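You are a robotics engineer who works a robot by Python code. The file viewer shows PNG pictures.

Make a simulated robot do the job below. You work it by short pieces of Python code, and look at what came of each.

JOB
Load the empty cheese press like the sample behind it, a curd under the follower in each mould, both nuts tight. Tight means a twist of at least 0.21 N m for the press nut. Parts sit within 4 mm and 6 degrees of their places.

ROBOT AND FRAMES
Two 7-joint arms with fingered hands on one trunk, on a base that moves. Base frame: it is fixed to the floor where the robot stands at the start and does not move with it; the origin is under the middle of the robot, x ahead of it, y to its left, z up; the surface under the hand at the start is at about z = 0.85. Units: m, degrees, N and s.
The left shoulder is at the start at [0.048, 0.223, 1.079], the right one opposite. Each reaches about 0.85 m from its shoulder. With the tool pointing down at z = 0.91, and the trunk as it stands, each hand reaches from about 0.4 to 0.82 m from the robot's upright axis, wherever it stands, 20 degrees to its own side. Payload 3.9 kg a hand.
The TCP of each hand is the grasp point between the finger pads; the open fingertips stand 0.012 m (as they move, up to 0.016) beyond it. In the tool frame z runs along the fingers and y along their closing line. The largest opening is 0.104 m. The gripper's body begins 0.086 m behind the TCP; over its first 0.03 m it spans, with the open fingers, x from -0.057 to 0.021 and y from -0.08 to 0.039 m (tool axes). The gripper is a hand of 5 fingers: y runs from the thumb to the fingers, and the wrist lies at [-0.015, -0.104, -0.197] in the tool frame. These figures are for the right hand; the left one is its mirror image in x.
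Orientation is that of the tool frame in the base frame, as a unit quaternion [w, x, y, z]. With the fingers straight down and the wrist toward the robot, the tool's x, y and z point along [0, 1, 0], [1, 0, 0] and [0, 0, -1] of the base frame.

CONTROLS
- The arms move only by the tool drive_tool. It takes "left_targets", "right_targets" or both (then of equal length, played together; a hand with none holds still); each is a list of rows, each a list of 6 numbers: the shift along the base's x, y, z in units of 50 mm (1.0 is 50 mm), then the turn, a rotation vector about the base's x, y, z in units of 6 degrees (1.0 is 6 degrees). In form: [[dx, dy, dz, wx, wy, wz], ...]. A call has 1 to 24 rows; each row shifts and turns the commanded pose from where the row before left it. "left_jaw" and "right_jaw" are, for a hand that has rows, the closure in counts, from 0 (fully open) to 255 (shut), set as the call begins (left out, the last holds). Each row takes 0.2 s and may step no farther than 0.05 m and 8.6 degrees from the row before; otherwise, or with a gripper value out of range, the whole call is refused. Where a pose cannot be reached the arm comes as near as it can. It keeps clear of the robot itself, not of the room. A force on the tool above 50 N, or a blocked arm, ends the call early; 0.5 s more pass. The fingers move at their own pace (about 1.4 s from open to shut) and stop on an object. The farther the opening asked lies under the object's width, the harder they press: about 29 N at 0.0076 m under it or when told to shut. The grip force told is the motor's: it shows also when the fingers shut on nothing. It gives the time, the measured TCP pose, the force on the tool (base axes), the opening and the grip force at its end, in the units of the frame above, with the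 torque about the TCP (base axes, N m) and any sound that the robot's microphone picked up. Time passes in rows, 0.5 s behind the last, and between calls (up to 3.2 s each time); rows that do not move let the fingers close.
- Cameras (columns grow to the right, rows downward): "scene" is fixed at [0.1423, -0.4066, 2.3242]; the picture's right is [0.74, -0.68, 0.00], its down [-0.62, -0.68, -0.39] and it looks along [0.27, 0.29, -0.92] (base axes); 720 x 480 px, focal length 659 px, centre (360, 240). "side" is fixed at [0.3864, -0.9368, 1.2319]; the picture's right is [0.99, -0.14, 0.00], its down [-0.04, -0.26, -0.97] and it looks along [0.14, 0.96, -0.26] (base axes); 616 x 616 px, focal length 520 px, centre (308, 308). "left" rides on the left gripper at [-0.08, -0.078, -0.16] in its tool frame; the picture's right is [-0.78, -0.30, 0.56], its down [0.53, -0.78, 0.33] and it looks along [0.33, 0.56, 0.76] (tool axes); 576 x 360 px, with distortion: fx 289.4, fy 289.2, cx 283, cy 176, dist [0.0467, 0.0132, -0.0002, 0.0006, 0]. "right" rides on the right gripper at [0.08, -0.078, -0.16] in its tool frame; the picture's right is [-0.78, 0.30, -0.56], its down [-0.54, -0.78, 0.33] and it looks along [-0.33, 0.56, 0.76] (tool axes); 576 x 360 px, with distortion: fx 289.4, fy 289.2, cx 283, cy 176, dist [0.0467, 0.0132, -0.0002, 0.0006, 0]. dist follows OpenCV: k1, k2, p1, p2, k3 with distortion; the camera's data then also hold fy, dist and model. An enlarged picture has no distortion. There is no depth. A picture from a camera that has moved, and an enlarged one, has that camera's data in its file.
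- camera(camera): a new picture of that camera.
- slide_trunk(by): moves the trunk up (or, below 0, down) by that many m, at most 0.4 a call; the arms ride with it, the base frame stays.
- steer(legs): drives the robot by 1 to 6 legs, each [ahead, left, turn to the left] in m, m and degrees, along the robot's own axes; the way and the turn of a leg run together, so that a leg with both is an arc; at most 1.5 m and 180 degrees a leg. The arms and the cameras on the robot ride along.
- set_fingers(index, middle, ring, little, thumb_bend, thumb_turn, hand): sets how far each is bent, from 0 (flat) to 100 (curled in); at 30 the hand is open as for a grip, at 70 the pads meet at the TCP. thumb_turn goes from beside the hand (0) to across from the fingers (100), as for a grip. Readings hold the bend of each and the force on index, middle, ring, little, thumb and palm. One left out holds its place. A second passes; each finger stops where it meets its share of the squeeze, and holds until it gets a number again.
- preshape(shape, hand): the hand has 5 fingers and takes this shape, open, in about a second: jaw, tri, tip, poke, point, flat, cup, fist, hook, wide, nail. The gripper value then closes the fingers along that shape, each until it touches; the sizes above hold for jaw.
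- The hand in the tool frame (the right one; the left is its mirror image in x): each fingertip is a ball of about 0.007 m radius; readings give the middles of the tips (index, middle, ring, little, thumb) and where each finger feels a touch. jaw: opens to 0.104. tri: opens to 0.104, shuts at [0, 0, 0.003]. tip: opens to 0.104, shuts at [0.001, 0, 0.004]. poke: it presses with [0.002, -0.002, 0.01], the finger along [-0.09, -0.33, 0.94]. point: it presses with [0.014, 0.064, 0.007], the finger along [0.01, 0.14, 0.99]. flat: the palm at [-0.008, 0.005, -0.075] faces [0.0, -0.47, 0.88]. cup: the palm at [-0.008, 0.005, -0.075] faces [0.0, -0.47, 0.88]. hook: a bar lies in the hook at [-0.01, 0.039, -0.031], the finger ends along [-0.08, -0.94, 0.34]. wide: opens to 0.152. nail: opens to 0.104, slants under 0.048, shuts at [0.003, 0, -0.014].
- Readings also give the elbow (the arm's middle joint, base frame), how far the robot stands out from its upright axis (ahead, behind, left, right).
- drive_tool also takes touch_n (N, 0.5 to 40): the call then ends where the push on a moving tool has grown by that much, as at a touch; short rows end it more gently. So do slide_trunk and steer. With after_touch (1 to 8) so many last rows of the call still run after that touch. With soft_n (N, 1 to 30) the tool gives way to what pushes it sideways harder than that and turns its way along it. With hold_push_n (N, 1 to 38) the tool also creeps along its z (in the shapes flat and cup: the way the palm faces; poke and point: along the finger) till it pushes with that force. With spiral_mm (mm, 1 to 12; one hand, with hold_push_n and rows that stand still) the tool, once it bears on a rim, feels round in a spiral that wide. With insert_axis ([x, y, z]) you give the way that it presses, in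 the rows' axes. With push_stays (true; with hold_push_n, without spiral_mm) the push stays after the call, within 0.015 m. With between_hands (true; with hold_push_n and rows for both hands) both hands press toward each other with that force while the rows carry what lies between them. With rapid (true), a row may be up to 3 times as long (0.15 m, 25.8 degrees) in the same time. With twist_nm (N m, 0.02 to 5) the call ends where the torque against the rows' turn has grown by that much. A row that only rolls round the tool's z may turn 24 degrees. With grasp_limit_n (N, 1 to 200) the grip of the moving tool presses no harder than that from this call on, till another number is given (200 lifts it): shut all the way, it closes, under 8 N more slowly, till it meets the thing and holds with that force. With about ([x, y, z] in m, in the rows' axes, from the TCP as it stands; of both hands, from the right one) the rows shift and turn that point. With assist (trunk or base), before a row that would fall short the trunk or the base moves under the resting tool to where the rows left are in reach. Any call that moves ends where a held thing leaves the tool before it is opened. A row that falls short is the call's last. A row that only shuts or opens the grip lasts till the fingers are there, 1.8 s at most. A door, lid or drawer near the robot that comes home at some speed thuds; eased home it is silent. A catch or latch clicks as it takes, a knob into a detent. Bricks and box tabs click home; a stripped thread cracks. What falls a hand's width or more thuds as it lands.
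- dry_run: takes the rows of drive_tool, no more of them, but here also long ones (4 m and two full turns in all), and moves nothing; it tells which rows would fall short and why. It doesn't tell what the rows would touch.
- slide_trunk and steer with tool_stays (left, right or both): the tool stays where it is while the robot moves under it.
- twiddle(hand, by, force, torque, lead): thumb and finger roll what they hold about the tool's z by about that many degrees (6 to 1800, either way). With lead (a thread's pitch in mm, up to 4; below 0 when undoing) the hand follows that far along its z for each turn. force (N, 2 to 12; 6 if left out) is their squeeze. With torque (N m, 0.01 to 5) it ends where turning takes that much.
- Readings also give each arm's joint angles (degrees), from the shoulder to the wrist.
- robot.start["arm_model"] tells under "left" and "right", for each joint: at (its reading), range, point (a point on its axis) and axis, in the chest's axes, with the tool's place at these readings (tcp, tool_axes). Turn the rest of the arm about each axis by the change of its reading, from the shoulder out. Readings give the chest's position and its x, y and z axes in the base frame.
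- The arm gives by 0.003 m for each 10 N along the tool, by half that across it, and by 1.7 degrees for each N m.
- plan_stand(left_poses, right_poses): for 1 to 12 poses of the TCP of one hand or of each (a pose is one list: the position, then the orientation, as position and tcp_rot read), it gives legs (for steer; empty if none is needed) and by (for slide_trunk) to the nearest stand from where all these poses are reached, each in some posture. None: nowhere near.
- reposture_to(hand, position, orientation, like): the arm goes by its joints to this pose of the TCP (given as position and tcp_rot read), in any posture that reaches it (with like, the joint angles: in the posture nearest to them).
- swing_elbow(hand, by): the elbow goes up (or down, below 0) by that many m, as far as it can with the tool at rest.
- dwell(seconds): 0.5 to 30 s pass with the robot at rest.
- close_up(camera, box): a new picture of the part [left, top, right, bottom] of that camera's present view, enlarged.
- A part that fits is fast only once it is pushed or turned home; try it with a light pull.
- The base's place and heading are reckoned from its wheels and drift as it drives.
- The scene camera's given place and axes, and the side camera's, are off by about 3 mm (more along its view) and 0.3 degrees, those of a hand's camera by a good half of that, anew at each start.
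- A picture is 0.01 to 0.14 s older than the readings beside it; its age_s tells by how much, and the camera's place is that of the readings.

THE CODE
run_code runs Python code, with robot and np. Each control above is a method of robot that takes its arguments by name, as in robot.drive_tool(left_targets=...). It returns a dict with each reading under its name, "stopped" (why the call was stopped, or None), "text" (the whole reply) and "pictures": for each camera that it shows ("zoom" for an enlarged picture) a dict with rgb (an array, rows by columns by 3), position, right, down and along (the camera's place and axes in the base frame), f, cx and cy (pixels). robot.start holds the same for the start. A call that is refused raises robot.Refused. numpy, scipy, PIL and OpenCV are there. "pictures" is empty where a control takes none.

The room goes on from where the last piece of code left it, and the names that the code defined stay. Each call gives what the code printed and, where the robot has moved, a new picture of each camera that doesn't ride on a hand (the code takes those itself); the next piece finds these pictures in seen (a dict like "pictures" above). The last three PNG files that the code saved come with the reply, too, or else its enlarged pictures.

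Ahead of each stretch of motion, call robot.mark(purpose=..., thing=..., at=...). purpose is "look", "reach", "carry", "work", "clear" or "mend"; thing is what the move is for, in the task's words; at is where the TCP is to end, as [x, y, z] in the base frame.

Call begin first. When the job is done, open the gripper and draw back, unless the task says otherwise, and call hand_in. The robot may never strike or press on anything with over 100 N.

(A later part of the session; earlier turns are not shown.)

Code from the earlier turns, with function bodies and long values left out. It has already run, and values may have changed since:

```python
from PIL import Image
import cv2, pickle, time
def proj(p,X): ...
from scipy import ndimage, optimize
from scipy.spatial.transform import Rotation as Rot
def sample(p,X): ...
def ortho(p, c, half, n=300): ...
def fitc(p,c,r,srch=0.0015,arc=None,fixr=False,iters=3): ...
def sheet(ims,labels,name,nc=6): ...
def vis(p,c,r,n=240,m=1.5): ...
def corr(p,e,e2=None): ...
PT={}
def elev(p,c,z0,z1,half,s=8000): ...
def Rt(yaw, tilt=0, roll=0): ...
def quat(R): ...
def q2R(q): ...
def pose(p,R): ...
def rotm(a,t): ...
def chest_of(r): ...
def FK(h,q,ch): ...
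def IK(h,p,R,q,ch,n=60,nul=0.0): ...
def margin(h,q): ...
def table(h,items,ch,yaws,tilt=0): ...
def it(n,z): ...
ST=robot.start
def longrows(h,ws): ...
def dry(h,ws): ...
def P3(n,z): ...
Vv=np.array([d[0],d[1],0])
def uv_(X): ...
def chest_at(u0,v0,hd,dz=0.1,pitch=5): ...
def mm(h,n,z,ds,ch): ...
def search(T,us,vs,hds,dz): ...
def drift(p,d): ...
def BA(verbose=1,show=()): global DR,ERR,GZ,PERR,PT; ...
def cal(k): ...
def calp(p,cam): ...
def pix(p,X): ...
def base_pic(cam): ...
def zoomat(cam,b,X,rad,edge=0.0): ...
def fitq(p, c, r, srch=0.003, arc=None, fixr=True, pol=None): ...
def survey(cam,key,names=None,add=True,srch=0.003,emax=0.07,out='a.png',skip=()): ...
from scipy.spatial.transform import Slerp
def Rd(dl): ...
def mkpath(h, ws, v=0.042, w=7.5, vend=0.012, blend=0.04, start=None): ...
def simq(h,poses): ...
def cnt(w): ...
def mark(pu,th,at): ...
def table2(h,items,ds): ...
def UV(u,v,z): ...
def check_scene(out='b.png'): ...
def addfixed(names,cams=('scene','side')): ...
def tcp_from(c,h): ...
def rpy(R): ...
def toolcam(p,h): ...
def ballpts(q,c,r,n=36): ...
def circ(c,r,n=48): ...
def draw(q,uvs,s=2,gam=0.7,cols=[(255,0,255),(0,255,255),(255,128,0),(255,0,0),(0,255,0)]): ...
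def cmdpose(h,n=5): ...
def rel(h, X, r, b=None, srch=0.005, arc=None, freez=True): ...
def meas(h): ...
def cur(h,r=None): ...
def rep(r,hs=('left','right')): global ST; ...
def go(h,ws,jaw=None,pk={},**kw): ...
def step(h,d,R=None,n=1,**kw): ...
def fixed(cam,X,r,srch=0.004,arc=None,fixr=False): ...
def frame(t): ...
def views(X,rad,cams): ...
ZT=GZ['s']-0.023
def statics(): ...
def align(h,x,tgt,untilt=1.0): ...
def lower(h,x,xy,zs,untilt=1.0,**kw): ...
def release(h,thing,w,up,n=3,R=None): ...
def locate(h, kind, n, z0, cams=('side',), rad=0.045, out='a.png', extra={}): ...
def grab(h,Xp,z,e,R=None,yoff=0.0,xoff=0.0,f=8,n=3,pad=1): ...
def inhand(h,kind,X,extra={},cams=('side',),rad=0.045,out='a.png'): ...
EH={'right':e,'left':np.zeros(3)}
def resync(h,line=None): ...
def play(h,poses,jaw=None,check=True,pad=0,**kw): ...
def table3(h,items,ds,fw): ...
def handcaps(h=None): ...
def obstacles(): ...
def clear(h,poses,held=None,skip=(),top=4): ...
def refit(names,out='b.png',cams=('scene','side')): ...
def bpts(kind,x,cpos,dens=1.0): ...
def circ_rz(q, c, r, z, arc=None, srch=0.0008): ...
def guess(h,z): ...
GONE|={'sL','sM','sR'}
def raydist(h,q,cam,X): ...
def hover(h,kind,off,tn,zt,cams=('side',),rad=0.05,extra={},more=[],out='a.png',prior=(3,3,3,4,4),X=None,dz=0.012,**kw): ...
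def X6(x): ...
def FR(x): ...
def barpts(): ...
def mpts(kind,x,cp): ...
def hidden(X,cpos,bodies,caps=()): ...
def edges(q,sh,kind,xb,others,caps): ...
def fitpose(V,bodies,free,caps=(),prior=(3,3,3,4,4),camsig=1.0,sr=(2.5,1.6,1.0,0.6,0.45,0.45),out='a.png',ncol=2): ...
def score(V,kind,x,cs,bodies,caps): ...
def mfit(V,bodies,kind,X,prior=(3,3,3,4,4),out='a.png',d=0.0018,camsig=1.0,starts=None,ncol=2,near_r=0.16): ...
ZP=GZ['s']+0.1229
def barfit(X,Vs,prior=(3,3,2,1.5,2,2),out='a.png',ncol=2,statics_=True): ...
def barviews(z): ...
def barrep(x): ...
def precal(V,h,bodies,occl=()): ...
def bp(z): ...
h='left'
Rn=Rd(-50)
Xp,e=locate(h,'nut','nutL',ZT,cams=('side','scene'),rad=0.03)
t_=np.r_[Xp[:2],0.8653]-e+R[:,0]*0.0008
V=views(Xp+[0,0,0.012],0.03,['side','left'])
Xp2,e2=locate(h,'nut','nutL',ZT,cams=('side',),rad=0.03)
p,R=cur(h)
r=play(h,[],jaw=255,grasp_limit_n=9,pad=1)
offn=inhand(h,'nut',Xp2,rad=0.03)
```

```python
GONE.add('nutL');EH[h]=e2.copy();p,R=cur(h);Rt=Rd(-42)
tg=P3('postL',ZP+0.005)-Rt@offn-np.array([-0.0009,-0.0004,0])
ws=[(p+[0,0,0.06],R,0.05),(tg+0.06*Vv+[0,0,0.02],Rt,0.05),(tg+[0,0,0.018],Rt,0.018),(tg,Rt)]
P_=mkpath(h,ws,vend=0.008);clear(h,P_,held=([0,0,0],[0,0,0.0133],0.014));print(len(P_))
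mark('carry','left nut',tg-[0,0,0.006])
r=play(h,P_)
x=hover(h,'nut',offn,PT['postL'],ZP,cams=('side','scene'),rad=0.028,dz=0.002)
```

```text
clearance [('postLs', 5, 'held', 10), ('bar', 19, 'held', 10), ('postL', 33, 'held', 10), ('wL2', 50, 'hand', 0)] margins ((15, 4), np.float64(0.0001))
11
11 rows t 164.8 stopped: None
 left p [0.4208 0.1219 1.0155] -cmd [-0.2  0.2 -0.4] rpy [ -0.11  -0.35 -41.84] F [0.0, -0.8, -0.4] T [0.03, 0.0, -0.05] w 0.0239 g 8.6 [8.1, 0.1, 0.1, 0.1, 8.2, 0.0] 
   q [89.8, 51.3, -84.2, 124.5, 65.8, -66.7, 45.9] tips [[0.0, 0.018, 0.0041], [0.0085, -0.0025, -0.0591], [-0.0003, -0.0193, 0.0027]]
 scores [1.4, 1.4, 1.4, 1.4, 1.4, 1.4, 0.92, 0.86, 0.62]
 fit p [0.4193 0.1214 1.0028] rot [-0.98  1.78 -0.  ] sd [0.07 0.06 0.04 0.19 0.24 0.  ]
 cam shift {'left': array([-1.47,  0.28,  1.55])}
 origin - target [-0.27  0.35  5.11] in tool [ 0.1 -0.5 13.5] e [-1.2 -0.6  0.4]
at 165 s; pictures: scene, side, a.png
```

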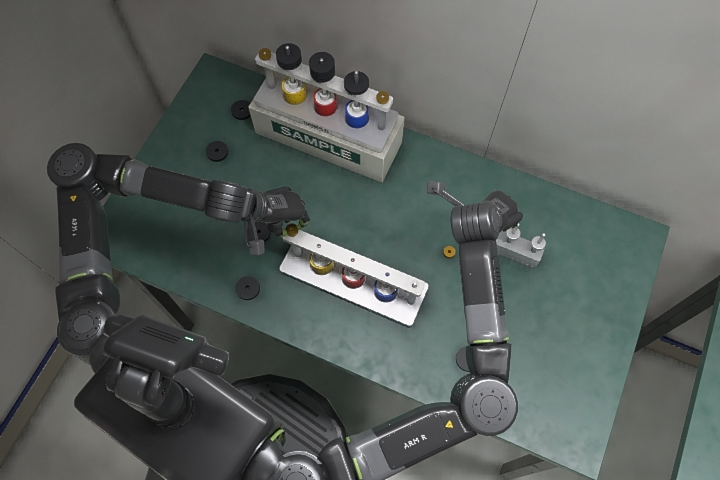

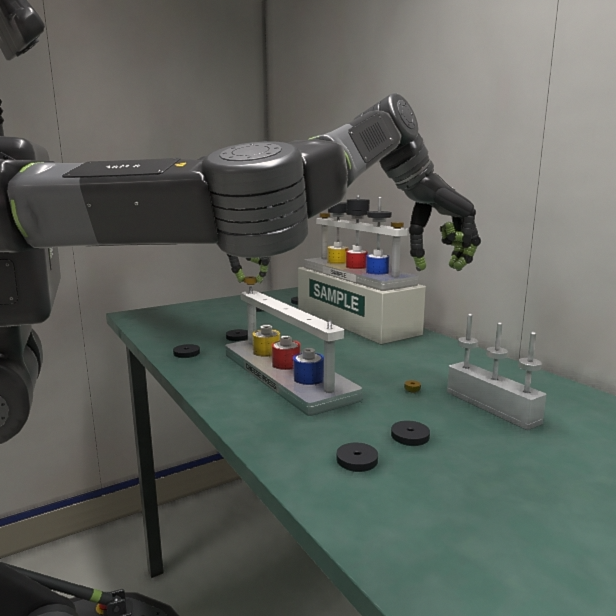

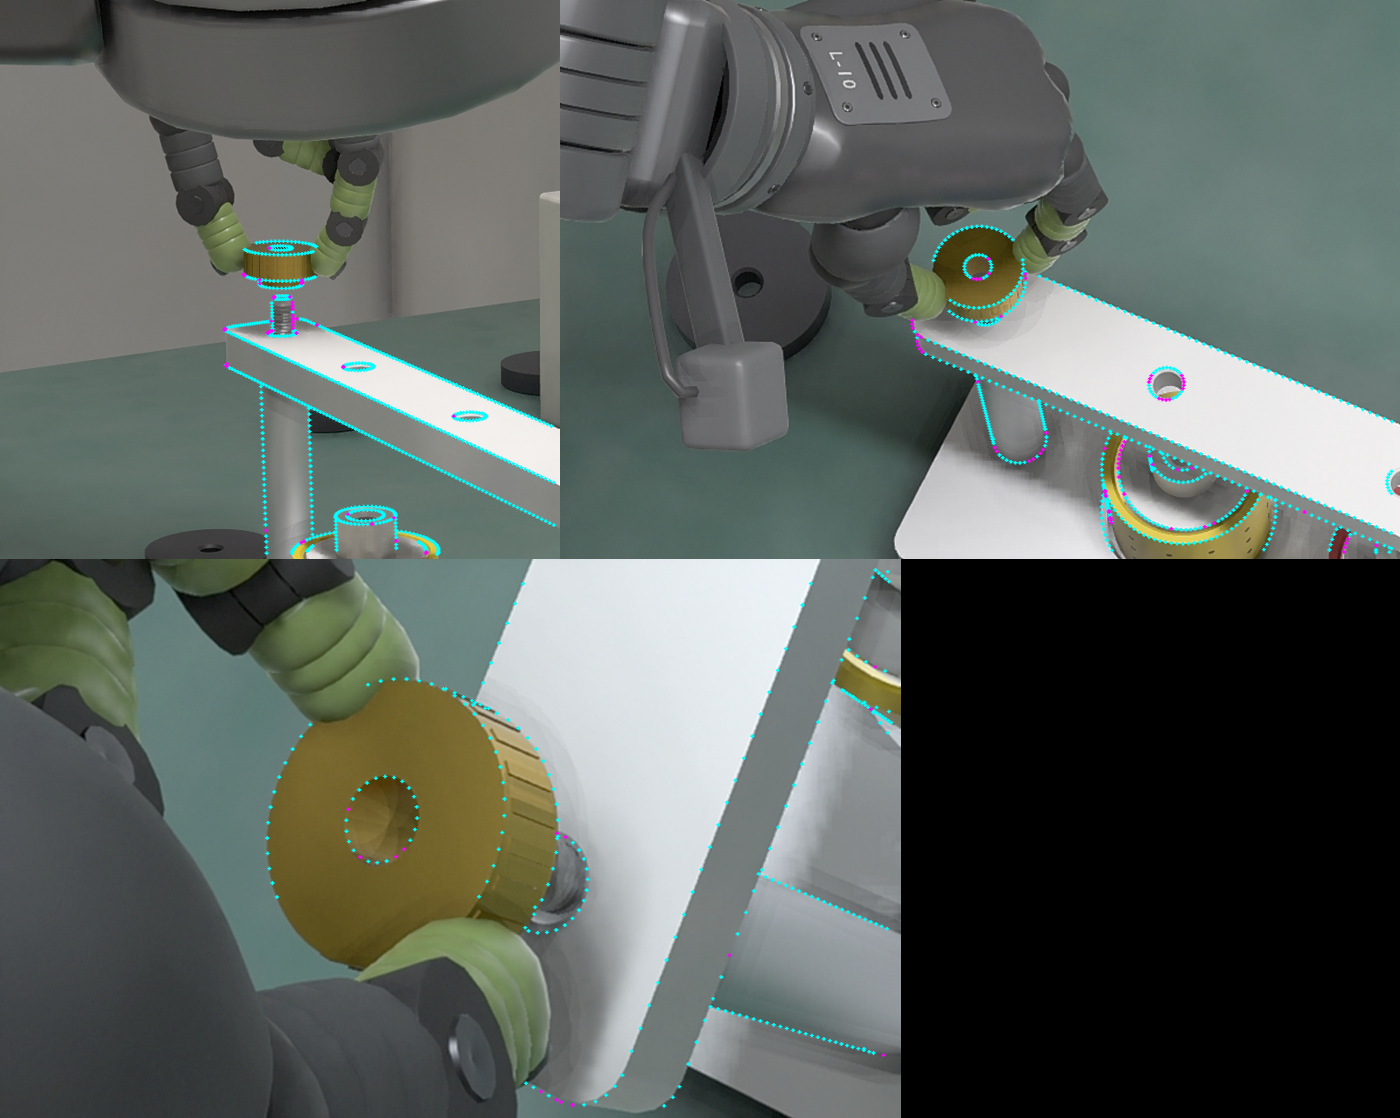

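```python
r=lower(h,x,PT['postL'],[ZP+0.002,ZP,ZP-0.0015,ZP-0.003,ZP-0.0045,ZP-0.006,ZP-0.008,ZP-0.010],untilt=0.8,touch_n=2)
x=hover(h,'nut',offn,PT['postL'],ZP,cams=('side','scene'),rad=0.028,dz=0.002)
```

```text
8 rows t 167.1 stopped: stopped in row 8 (left hand): the force on the tool changed by as much as was asked; the commanded pose now lies on the row's line, as far along as the tool got
  > stopped in row 8 (left hand): the force on the tool changed by as much as was asked; the commanded pose now lies on the row's line, as far along as the tool got
 left p [0.4209 0.1209 1.0029] -cmd [-0.  -0.3  2.1] rpy [  1.22  -1.45 -41.86] F [0.3, -1.4, -1.3] T [0.0, 0.0, 0.02] w 0.0239 g 9.2 [8.4, 0.0, 0.1, 0.0, 7.4, 0.0] 
   q [87.9, 51.4, -85.2, 125.9, 61.0, -66.0, 47.6] tips [[0.0, 0.018, 0.0041], [0.0085, -0.0025, -0.0591], [-0.0003, -0.0193, 0.0027]]
  resync on line left dry [0.4208 0.1213 1.0019] -> [0.4209 0.1212 1.0019]
 scores [1.41, 1.41, 1.4, 1.4, 1.4, 1.4, 1.06, 0.99, 0.75]
 fit p [0.4193 0.1209 0.9886] rot [-0.23  0.13 -0.  ] sd [0.07 0.06 0.04 0.19 0.26 0.  ]
 cam shift {'left': array([-1.17,  0.28,  0.77])}
 origin - target [-0.25 -0.12 -9.12] in tool [ 0.  -0.5 13.6] e [-1.5 -0.7  0.2]
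at 167 s; pictures: scene, side, a.png
```

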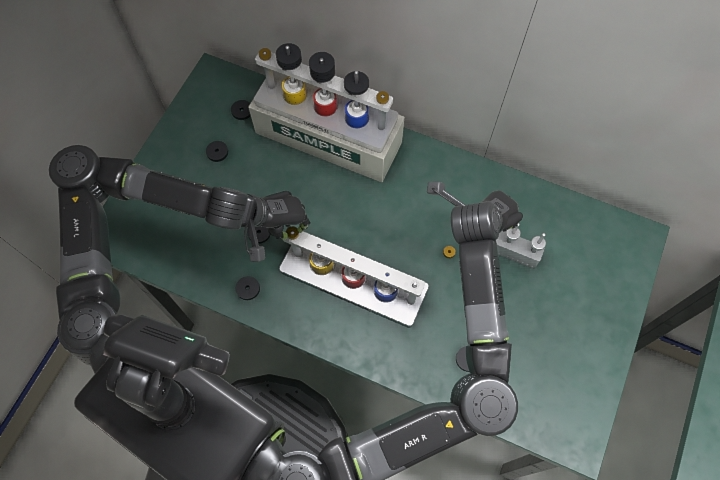

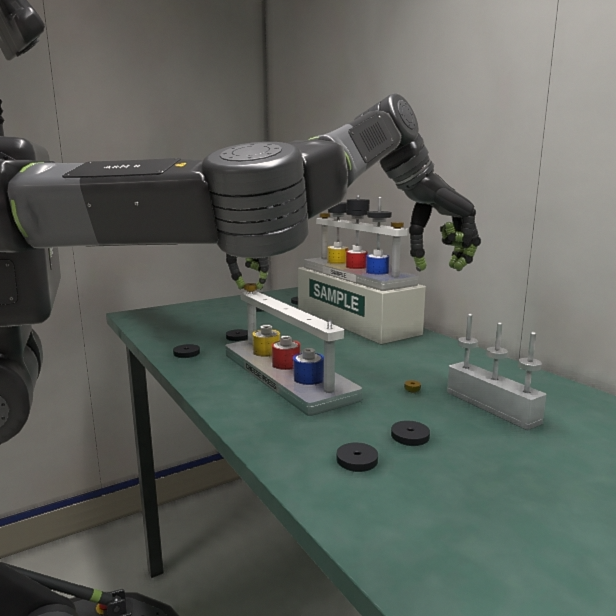

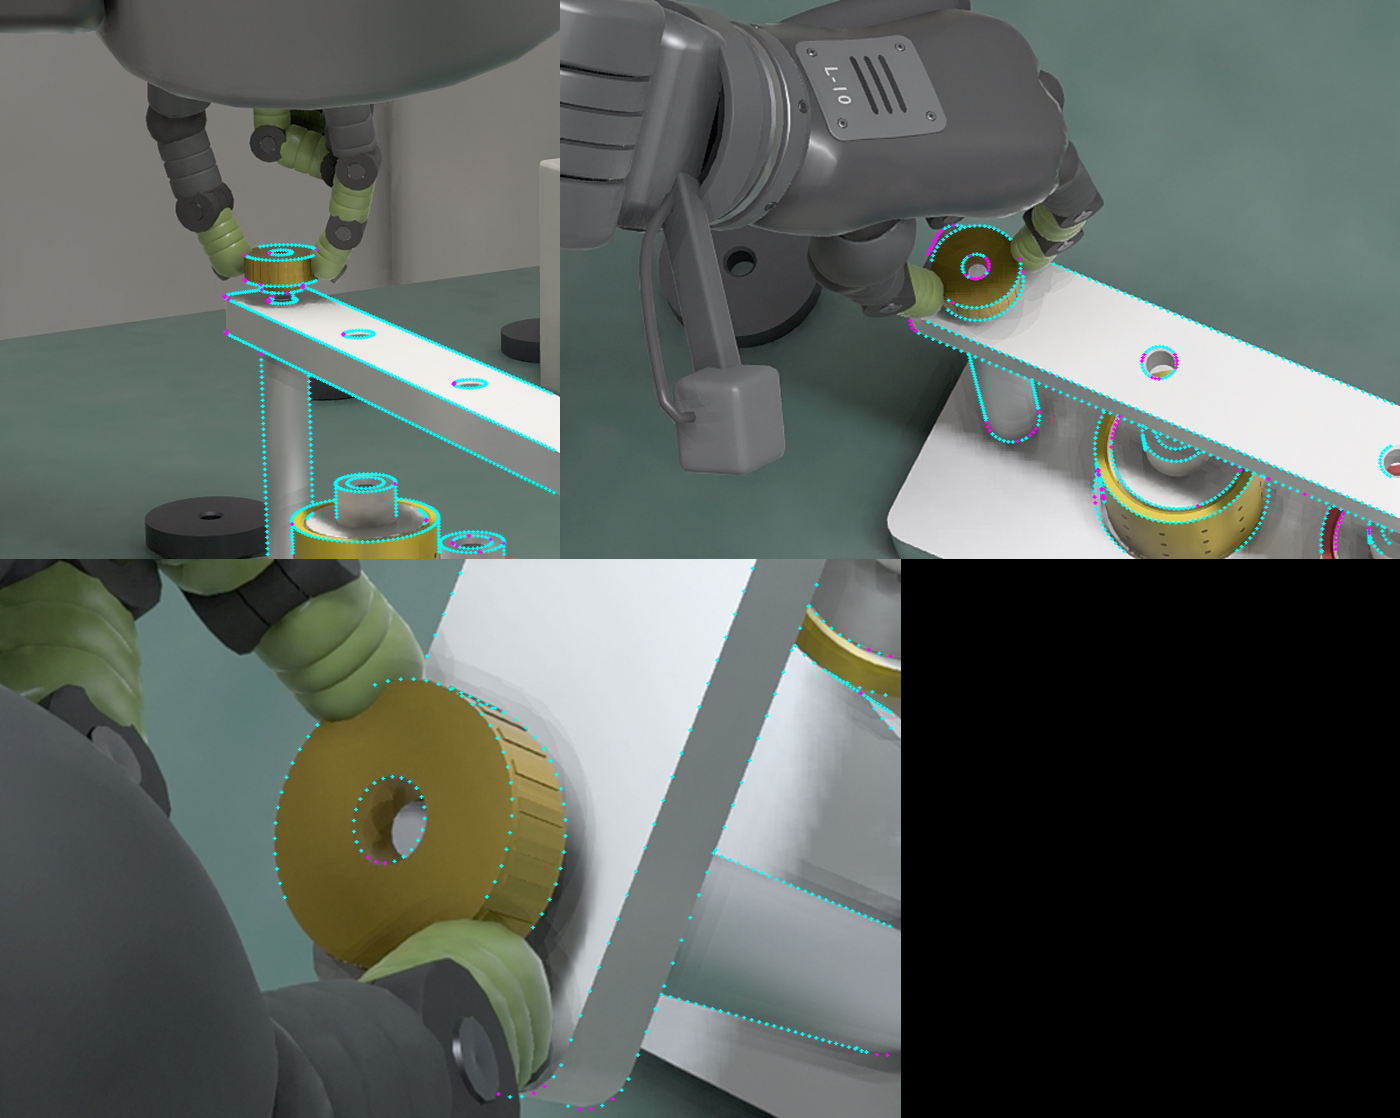

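```python
V=views(P3('postR',0.991),0.014,['side'])
q=V[0];print(q['rgb'].shape,q['f'])
zs=np.arange(0.984,0.9975,0.00005);d=P3('postR',0.99)-q['position'];d[2]=0;d/=np.linalg.norm(d);s_=np.array([-d[1],d[0],0])
prof=0
for a in(-.0015,-.0005,.0005,.0015):
    X=np.array([P3('postR',z)-d*0.0038+a*s_ for z in zs]);uv=proj(q,X).astype(np.float32)
    prof=prof+cv2.remap(q['rgb'].astype(np.float32).mean(2),uv[None,:,0]-.5,uv[None,:,1]-.5,cv2.INTER_CUBIC)[0]
pr=prof-ndimage.gaussian_filter1d(prof,25)
ps=np.arange(0.8,3,0.01);A=[abs((pr*np.exp(2j*np.pi*zs*1000/p_)).sum()) for p_ in ps];print('pitch',ps[np.argmax(A)])
Image.fromarray(q['rgb']).save('a.png')
```

```text
(616, 616, 3) 3110.9
pitch 1.2500000000000004
at 167 s; pictures: a.png
```

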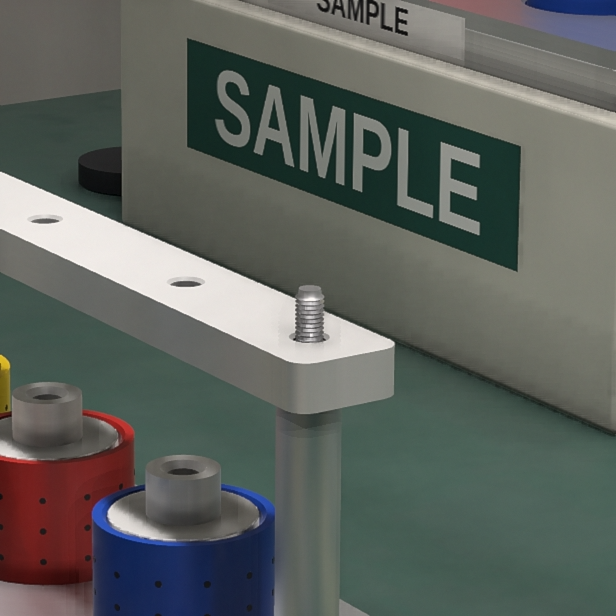

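```python
mark('work','left nut',cur(h)[0]-[0,0,0.005])
r=robot.twiddle(hand='left',by=720,lead=1.25,torque=0.3);rep(r,['left']);resync(h)
x=hover(h,'nut',offn,PT['postL'],0.9837,cams=('side','scene'),rad=0.028,dz=0.002,X=P3('postL',0.987))
```

```text
t 209.0 stopped: None
  > fingers rolled: 718.0
  > strokes: 21
 left p [0.4188 0.1201 0.9988] -cmd [-2.1 -1.1 -3.1] rpy [  1.22  -1.44 -42.02] F [0.2, 0.1, 0.4] T [0.01, 0.02, 0.0] w 0.0345 g 0.0 [0.0, 0.0, 0.0, 0.0, 0.1, 0.0] 
   q [87.6, 51.5, -85.3, 125.8, 60.7, -65.8, 47.5] tips [[-0.0009, 0.0218, 0.0043], [0.0083, -0.0032, -0.0514], [0.0006, -0.0243, 0.0024]]
  resync left dry [0.4211 0.1214 0.9995] read [0.4188 0.1201 0.9988] cam [0.4219 0.1207 0.9998]
 scores [1.44, 1.44, 1.44, 1.44, 1.44, 1.04, 1.0, 0.67, 0.6]
 fit p [0.4194 0.1208 0.9853] rot [-0.28  0.04 -0.  ] sd [0.05 0.06 0.03 0.18 0.19 0.  ]
 cam shift {'left': array([-2.56,  0.37,  0.63])}
 origin - target [-0.16 -0.21  1.65] in tool [-0.5 -0.2 15.1] e [-1.8 -0.4  1. ]
at 209 s; pictures: scene, side, a.png
```

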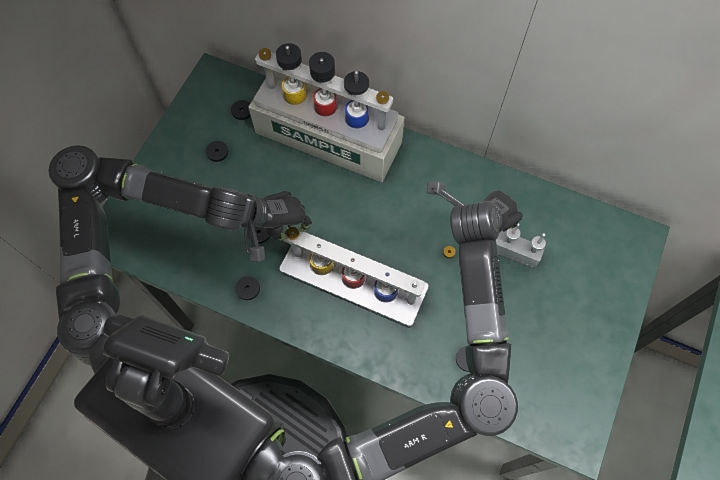

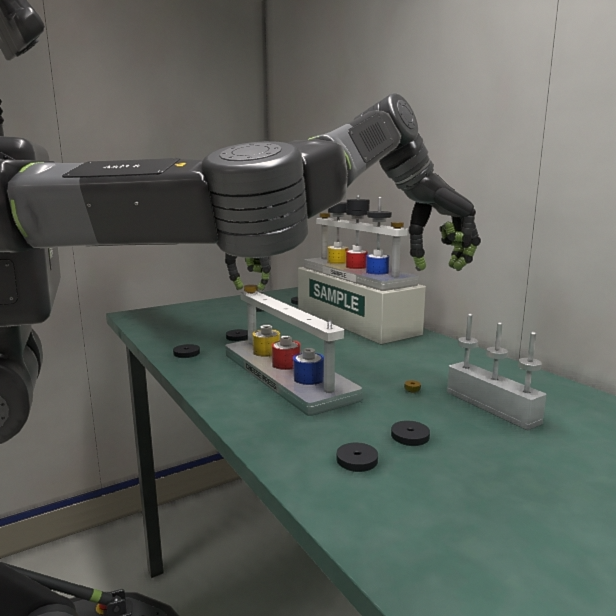

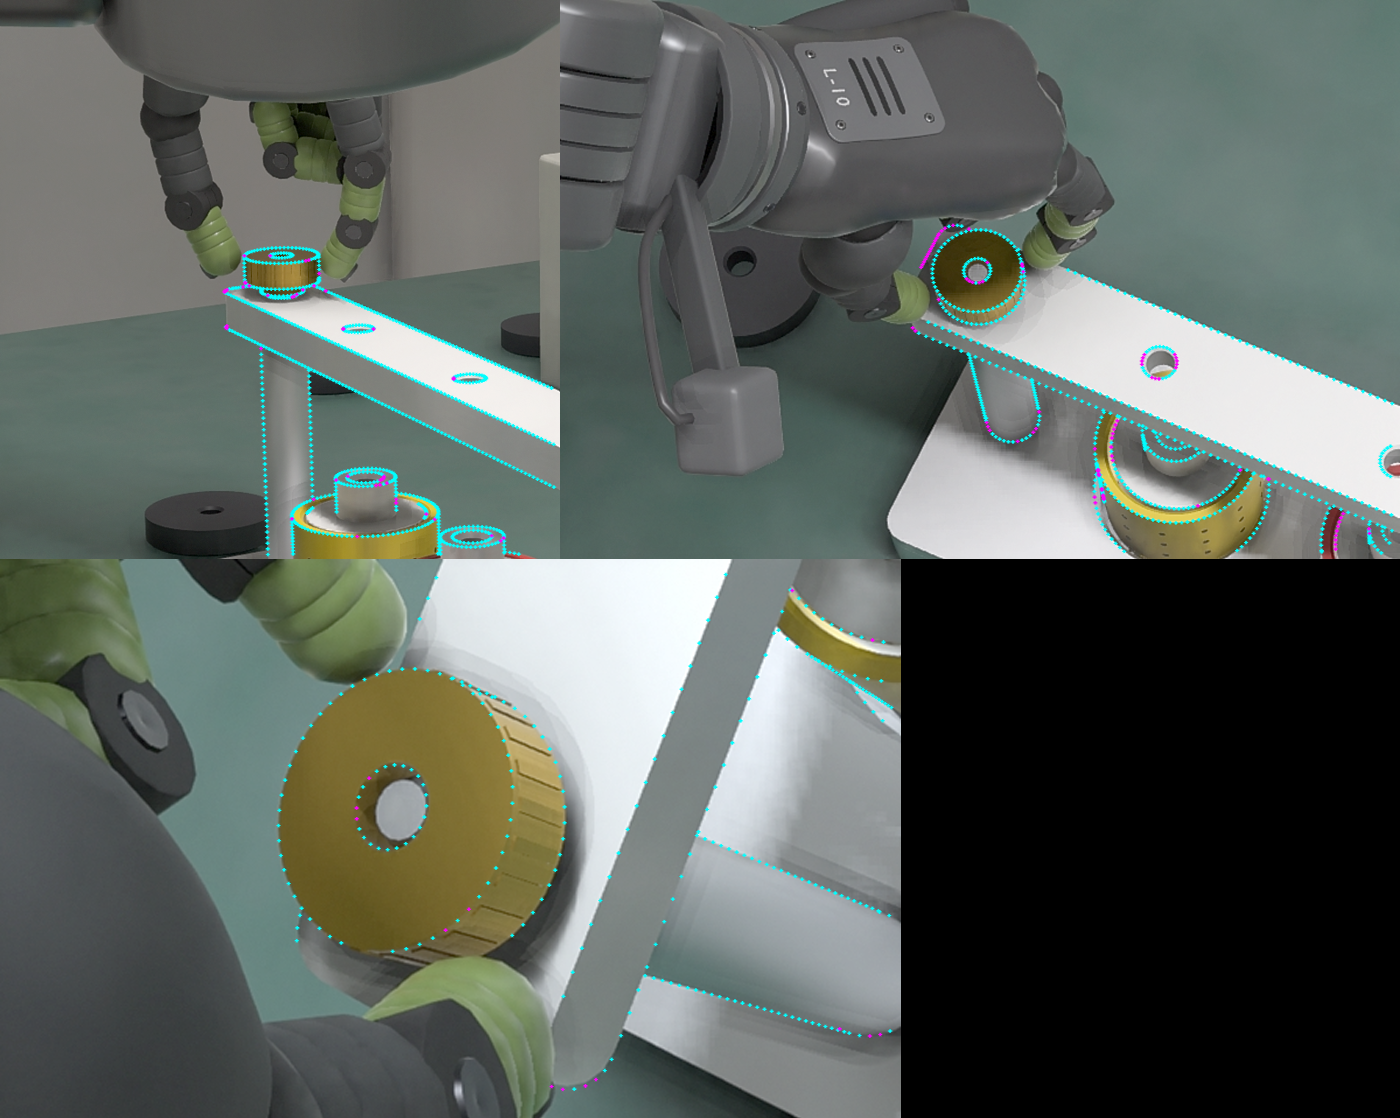

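```python
r=robot.twiddle(hand='left',by=600,lead=1.9,torque=0.3);rep(r,['left']);resync(h)
x=hover(h,'nut',offn,PT['postL'],0.9837,cams=('side','scene'),rad=0.028,dz=0.002,X=P3('postL',0.984))
```

```text
t 247.4 stopped: None
  > fingers rolled: 600.0
  > strokes: 14
 left p [0.4223 0.1199 0.9977] -cmd [ 1.2 -1.5 -1.8] rpy [  -0.21    1.47 -175.36] F [0.5, -0.1, -0.1] T [0.0, -0.01, 0.0] w 0.0338 g 0.0 [0.0, 0.1, 0.1, 0.1, 0.0, 0.0] 
   q [79.0, 23.3, -68.5, 77.3, 110.1, -115.3, -103.3] tips [[-0.0005, 0.0228, 0.0035], [0.0098, -0.0035, -0.0481], [-0.0002, -0.0228, 0.0016]]
  resync left dry [0.4219 0.118  0.9968] read [0.4223 0.1199 0.9977] cam [0.422  0.1187 0.9979]
 scores [1.36, 1.36, 1.36, 1.35, 1.35, 1.35, 1.34, 1.27, 0.78]
 fit p [0.4196 0.122  0.9833] rot [-0.23 -0.06  0.  ] sd [0.09 0.2  0.06 0.2  0.25 0.  ]
 cam shift {'left': array([0., 0., 0.])}
 origin - target [-0.    1.   -0.44] in tool [-4.   0.9 14.6] e [0.1 0.7 1.1]
at 247 s; pictures: scene, side, a.png
```

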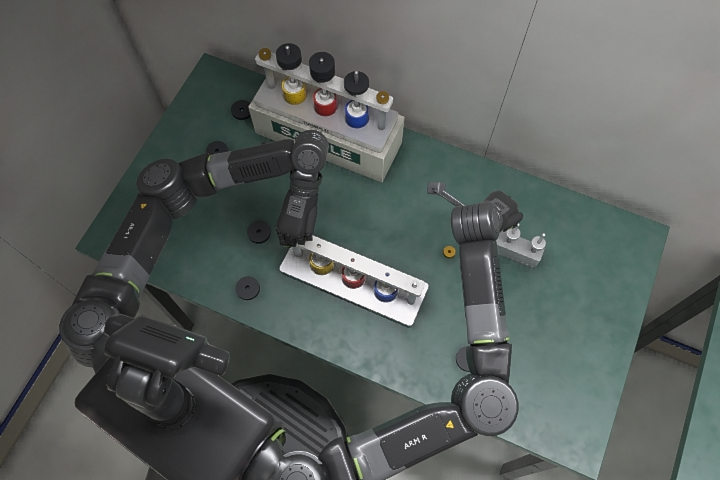

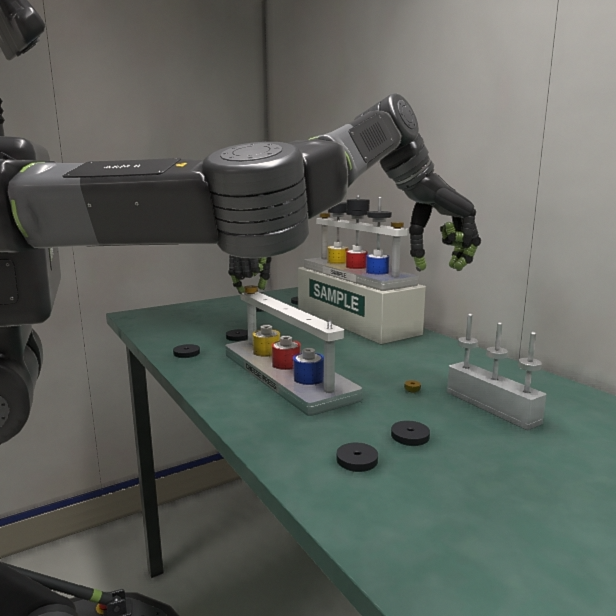

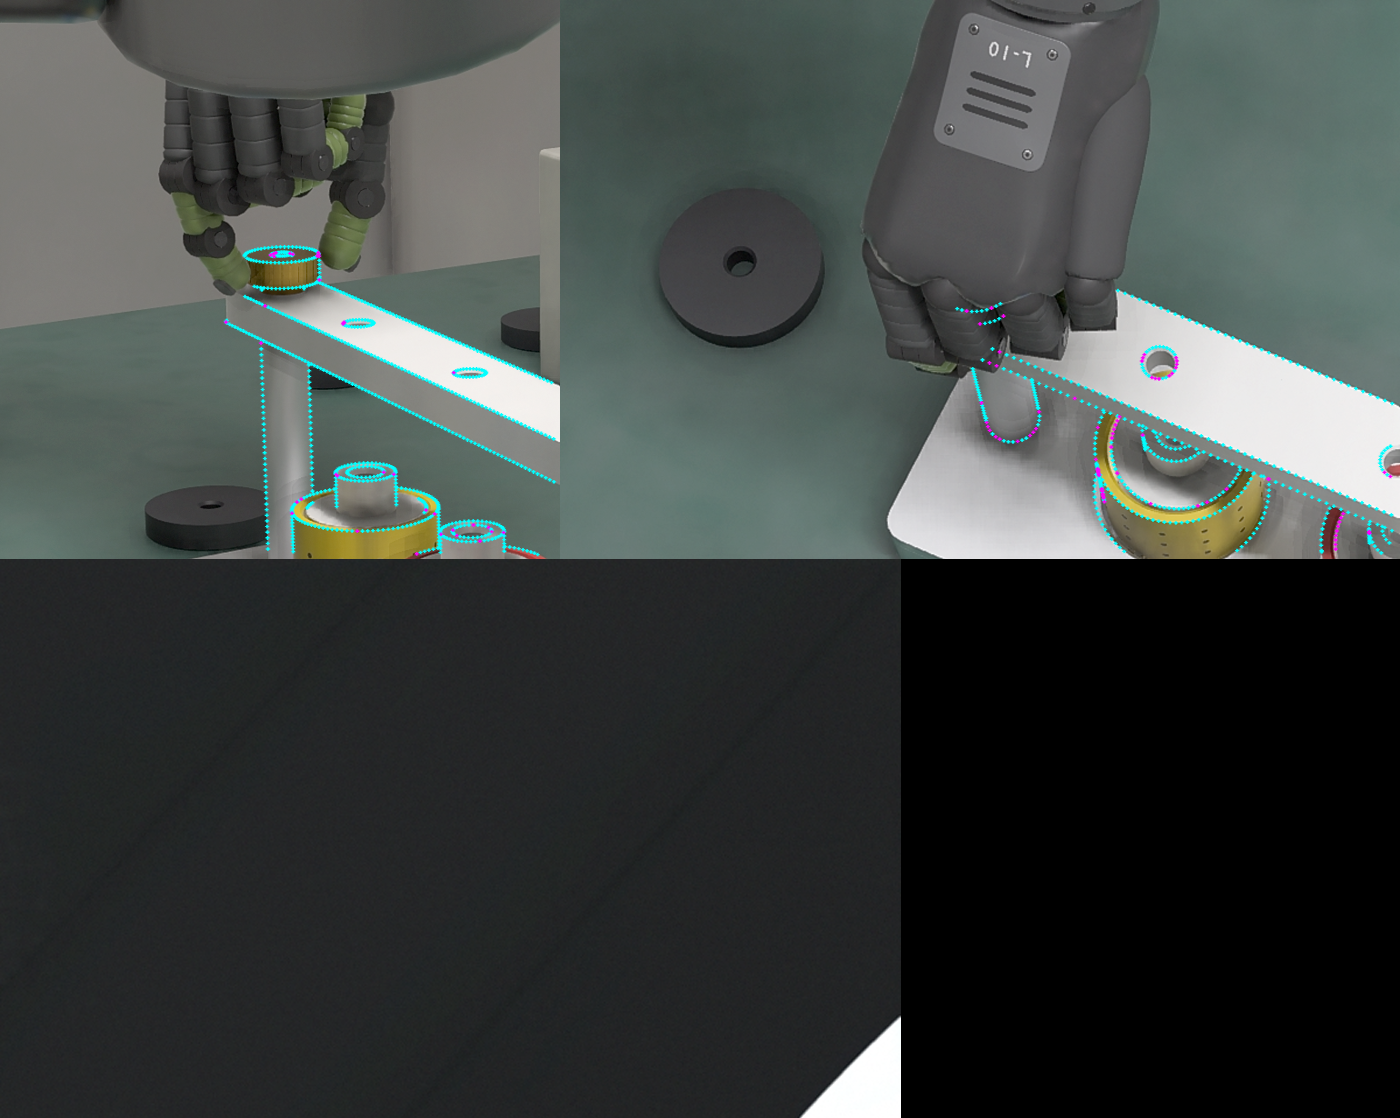

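```python
print(r['text']);print(robot.start['arm_model']['left']['range'])
b=base_pic('left');Image.fromarray(b['rgb']).save('b.png')
V=views(P3('postL',0.99),0.014,['side']);Image.fromarray(V[0]['rgb']).save('a.png')
P=FK('left',np.radians(ST['left_joint angles']),chest_of(ST))[2];print([np.round(uv_(a),3) for a in P]);print(uv_(b['position']))
```

```text
time_s: 247.4
left_position: [0.4223, 0.1199, 0.9977]
left_tcp_rot: [-0.012, 0.858, -0.513, 0.005]
left_contact_force: [0.5, -0.1, -0.1]
left_mean force: [0.18, -0.77, -0.01]
left_ft_torque: [0.0, -0.01, 0.0]
left_grip_width: 0.0338
left_grasp_force: 0.0
left_shape: tip
left_bend: [57.0, 93.0, 95.0, 97.0, 56.0, 100.0]
left_finger forces: [0.0, 0.1, 0.1, 0.1, 0.0, 0.0]
left_fingertips: [[-0.0005, 0.0228, 0.0035], [0.0098, -0.0035, -0.0481], [0.0246, -0.0073, -0.0554], [0.0358, -0.0095, -0.0631], [-0.0002, -0.0228, 0.0016]]
left_joint angles: [79.0, 23.3, -68.5, 77.3, 110.1, -115.3, -103.3]
left_elbow: [0.2619, 0.3133, 1.1357]
right_position: [0.7075, -0.1689, 1.0884]
right_tcp_rot: [-0.002, 0.674, 0.738, -0.002]
right_contact_force: [0.3, 0.3, 0.1]
right_mean force: [-0.18, -0.13, -0.08]
right_ft_torque: [0.01, -0.03, -0.02]
right_grip_width: 0.0435
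right_grasp_force: 0.1
right_shape: tri
right_bend: [53.0, 53.0, 95.0, 96.0, 54.0, 100.0]
right_finger forces: [0.0, 0.0, 0.0, 0.0, 0.0, 0.1]
right_fingertips: [[0.0093, 0.0288, 0.0034], [-0.0091, 0.0295, 0.0039], [-0.024, -0.0066, -0.056], [-0.037, -0.0079, -0.0614], [-0.0006, -0.0302, 0.0023]]
right_joint angles: [92.5, 36.6, -74.1, 76.4, -119.8, 80.7, -133.9]
right_elbow: [0.4092, -0.4114, 1.2033]
trunk travel left (down, up): [-0.31, 0.082]
robot x, y, heading: [0.0291, -0.0925, 13.3]
stands out: [0.699, 0.361, 0.413, 0.479]
chest position: [0.0141, -0.0944, 1.1956]
chest axes: [[0.9719, 0.2338, -0.0278], [-0.2339, 0.9723, 0.0005], [0.0272, 0.006, 0.9996]]
fingers rolled: 600.0
strokes: 14
[[-66.0, 170.0], [-23.0, 147.0], [-147.0, 147.0], [2.0, 144.0], [-164.0, 164.0], [-115.0, 115.0], [-172.0, 172.0]]
[array([0.039, 0.052, 1.195]), array([0.051, 0.12 , 1.195]), array([0.145, 0.143, 1.176]), array([0.369, 0.178, 1.136]), array([0.433, 0.105, 1.153]), array([ 0.533, -0.069,  1.2  ]), array([ 0.501, -0.071,  1.155])]
[0.5012 0.0245 1.1604]
at 247 s; pictures: b.png, a.png
```

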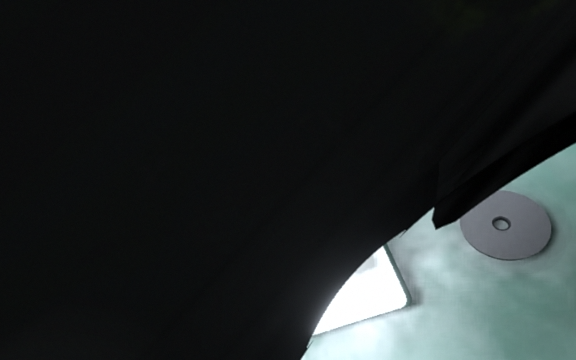

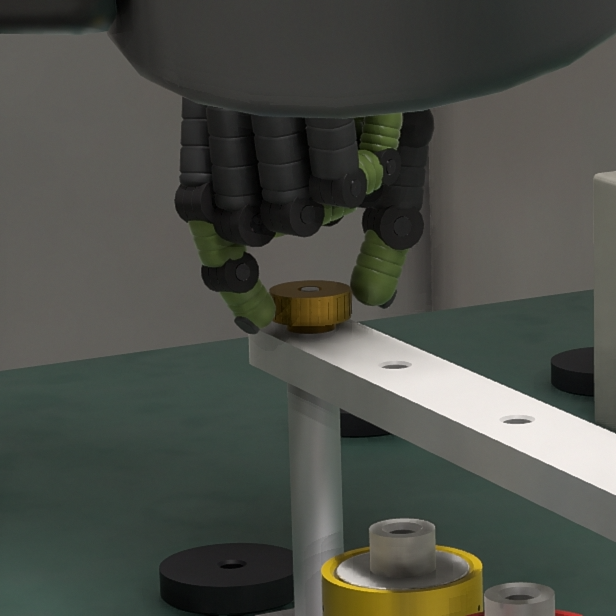

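```python
p,R=cur(h);print(p,rpy(R))
eL=np.array([-0.0012,-0.0005,0.0004])
def around(h,pe,Re,n):
    p,R=cur(h);sl=Slerp([0,1],Rot.from_matrix([R,Re]));s=np.r_[0.5,np.ones(n-2),0.5].cumsum();s/=s[-1]
    return [(p+(pe-p)*a,sl(a).as_matrix()) for a in s]
pe=P3('postL',0.9980)-eL;Re=Rd(-65)
P_=around(h,pe,Re,15);print([round(rpy(a[1])[2]) for a in P_]);print(simq(h,P_)[:3])
print(robot.dry_run(left_targets=longrows(h,P_))['text'])
```

```text
[0.4219 0.118  0.9968] [  -0.23    1.55 -175.43]
Traceback (most recent call last):
  File "code94", line 6, in <module>
    pe=P3('postL',0.9980)-eL;Re=Rd(-65)
                                ~~^^^^^
  File "code21", line 3, in Rd
    def Rd(dl): return Rt(TH+dl)
                       ~~^^^^^^^
TypeError: 'numpy.ndarray' object is not callable
at 247 s; pictures: none, as the robot has not moved
```

```python
def Rt(a): return Rot.from_euler('z',a,degrees=True).as_matrix()@np.array([[0,1,0],[1,0,0],[0,0,-1.]])
print(Rd(-50)-Rn)
import dis,types
def gl(co):
    s={i.argval for i in dis.get_instructions(co) if i.opname=='LOAD_GLOBAL'}
    for c_ in co.co_consts:
        if isinstance(c_,types.CodeType):s|=gl(c_)
    return s
PROT=set()
for n_,f_ in list(globals().items()):
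    if isinstance(f_,types.FunctionType) and f_.__code__.co_filename.startswith('code'):PROT|=gl(f_.__code__)
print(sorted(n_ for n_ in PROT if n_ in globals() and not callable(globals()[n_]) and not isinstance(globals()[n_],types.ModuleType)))
pe=P3('postL',0.9980)-eL;Re=Rd(-65)
P_=around(h,pe,Re,15);print([round(rpy(a[1])[2]) for a in P_]);print(simq(h,P_)[:3])
print(robot.dry_run(left_targets=longrows(h,P_))['text'])
```

```text
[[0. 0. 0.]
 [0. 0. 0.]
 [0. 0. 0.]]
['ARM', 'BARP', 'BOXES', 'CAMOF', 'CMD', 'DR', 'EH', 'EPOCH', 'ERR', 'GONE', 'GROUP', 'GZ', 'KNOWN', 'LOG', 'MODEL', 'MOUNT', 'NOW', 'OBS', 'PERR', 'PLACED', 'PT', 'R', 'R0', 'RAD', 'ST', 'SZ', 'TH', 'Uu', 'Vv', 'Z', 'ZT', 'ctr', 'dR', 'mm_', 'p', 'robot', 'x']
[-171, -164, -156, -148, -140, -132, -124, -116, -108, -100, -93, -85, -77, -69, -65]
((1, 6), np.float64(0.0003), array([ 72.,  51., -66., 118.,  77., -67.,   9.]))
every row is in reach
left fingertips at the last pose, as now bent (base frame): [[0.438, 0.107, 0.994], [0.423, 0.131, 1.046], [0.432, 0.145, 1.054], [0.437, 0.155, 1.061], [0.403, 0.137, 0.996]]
at 247 s; pictures: scene, side
```

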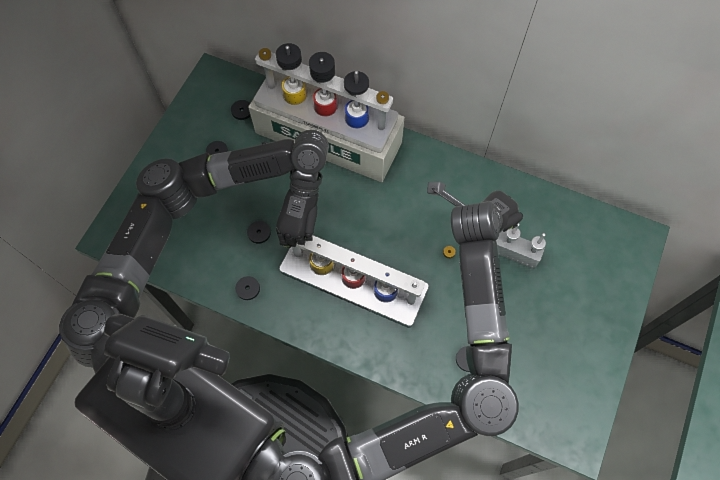

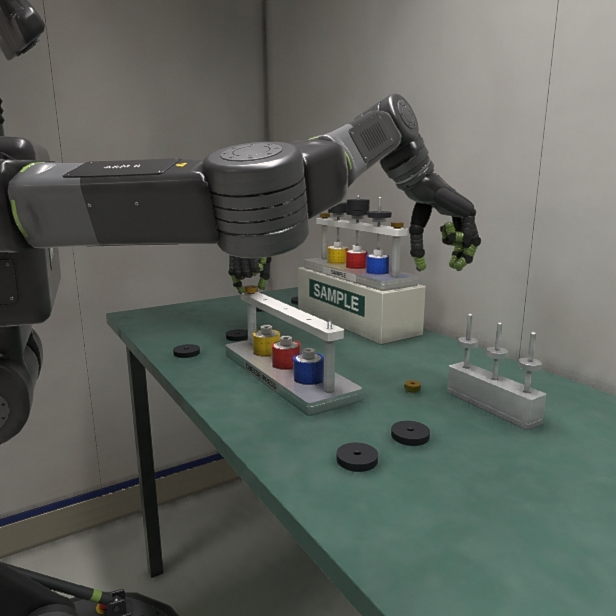

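```python
P_=[(a+[0,0,0.006*min(1,(i+1)/2,(len(P_)-1-i)/2)],b_) for i,(a,b_) in enumerate(P_)]
mark('work','left nut',pe)
r=play(h,P_,jaw=cnt(0.046))
x=hover(h,'nut',offn,PT['postL'],0.9837,cams=('side','scene'),rad=0.028,dz=0.002,X=P3('postL',0.9836))
```

```text
15 rows t 250.9 stopped: None
 left p [0.4193 0.1211 0.9993] -cmd [-1.5 -0.4  1.7] rpy [  0.15   0.06 -65.2 ] F [0.3, -0.4, 0.3] T [0.01, -0.02, -0.02] w 0.0467 g 0.0 [0.0, 0.0, 0.0, 0.0, 0.0, 0.0] 
   q [78.9, 52.1, -74.6, 117.7, 79.2, -62.0, 10.5] tips [[0.0001, 0.0302, 0.0039], [0.0094, -0.004, -0.0471], [0.0001, -0.0311, 0.0019]]
 scores [1.43, 1.43, 1.43, 1.43, 1.43, 1.43, 1.43, 1.42, 0.94]
 fit p [0.4195 0.1209 0.9835] rot [-0.27 -0.03 -0.  ] sd [0.05 0.05 0.03 0.18 0.19 0.  ]
 cam shift {'left': array([-0.63,  0.65,  1.05])}
 origin - target [-0.1  -0.13 -0.19] in tool [-0.5  1.1 16.2] e [-1.8  0.5  2.1]
at 251 s; pictures: scene, side, a.png
```

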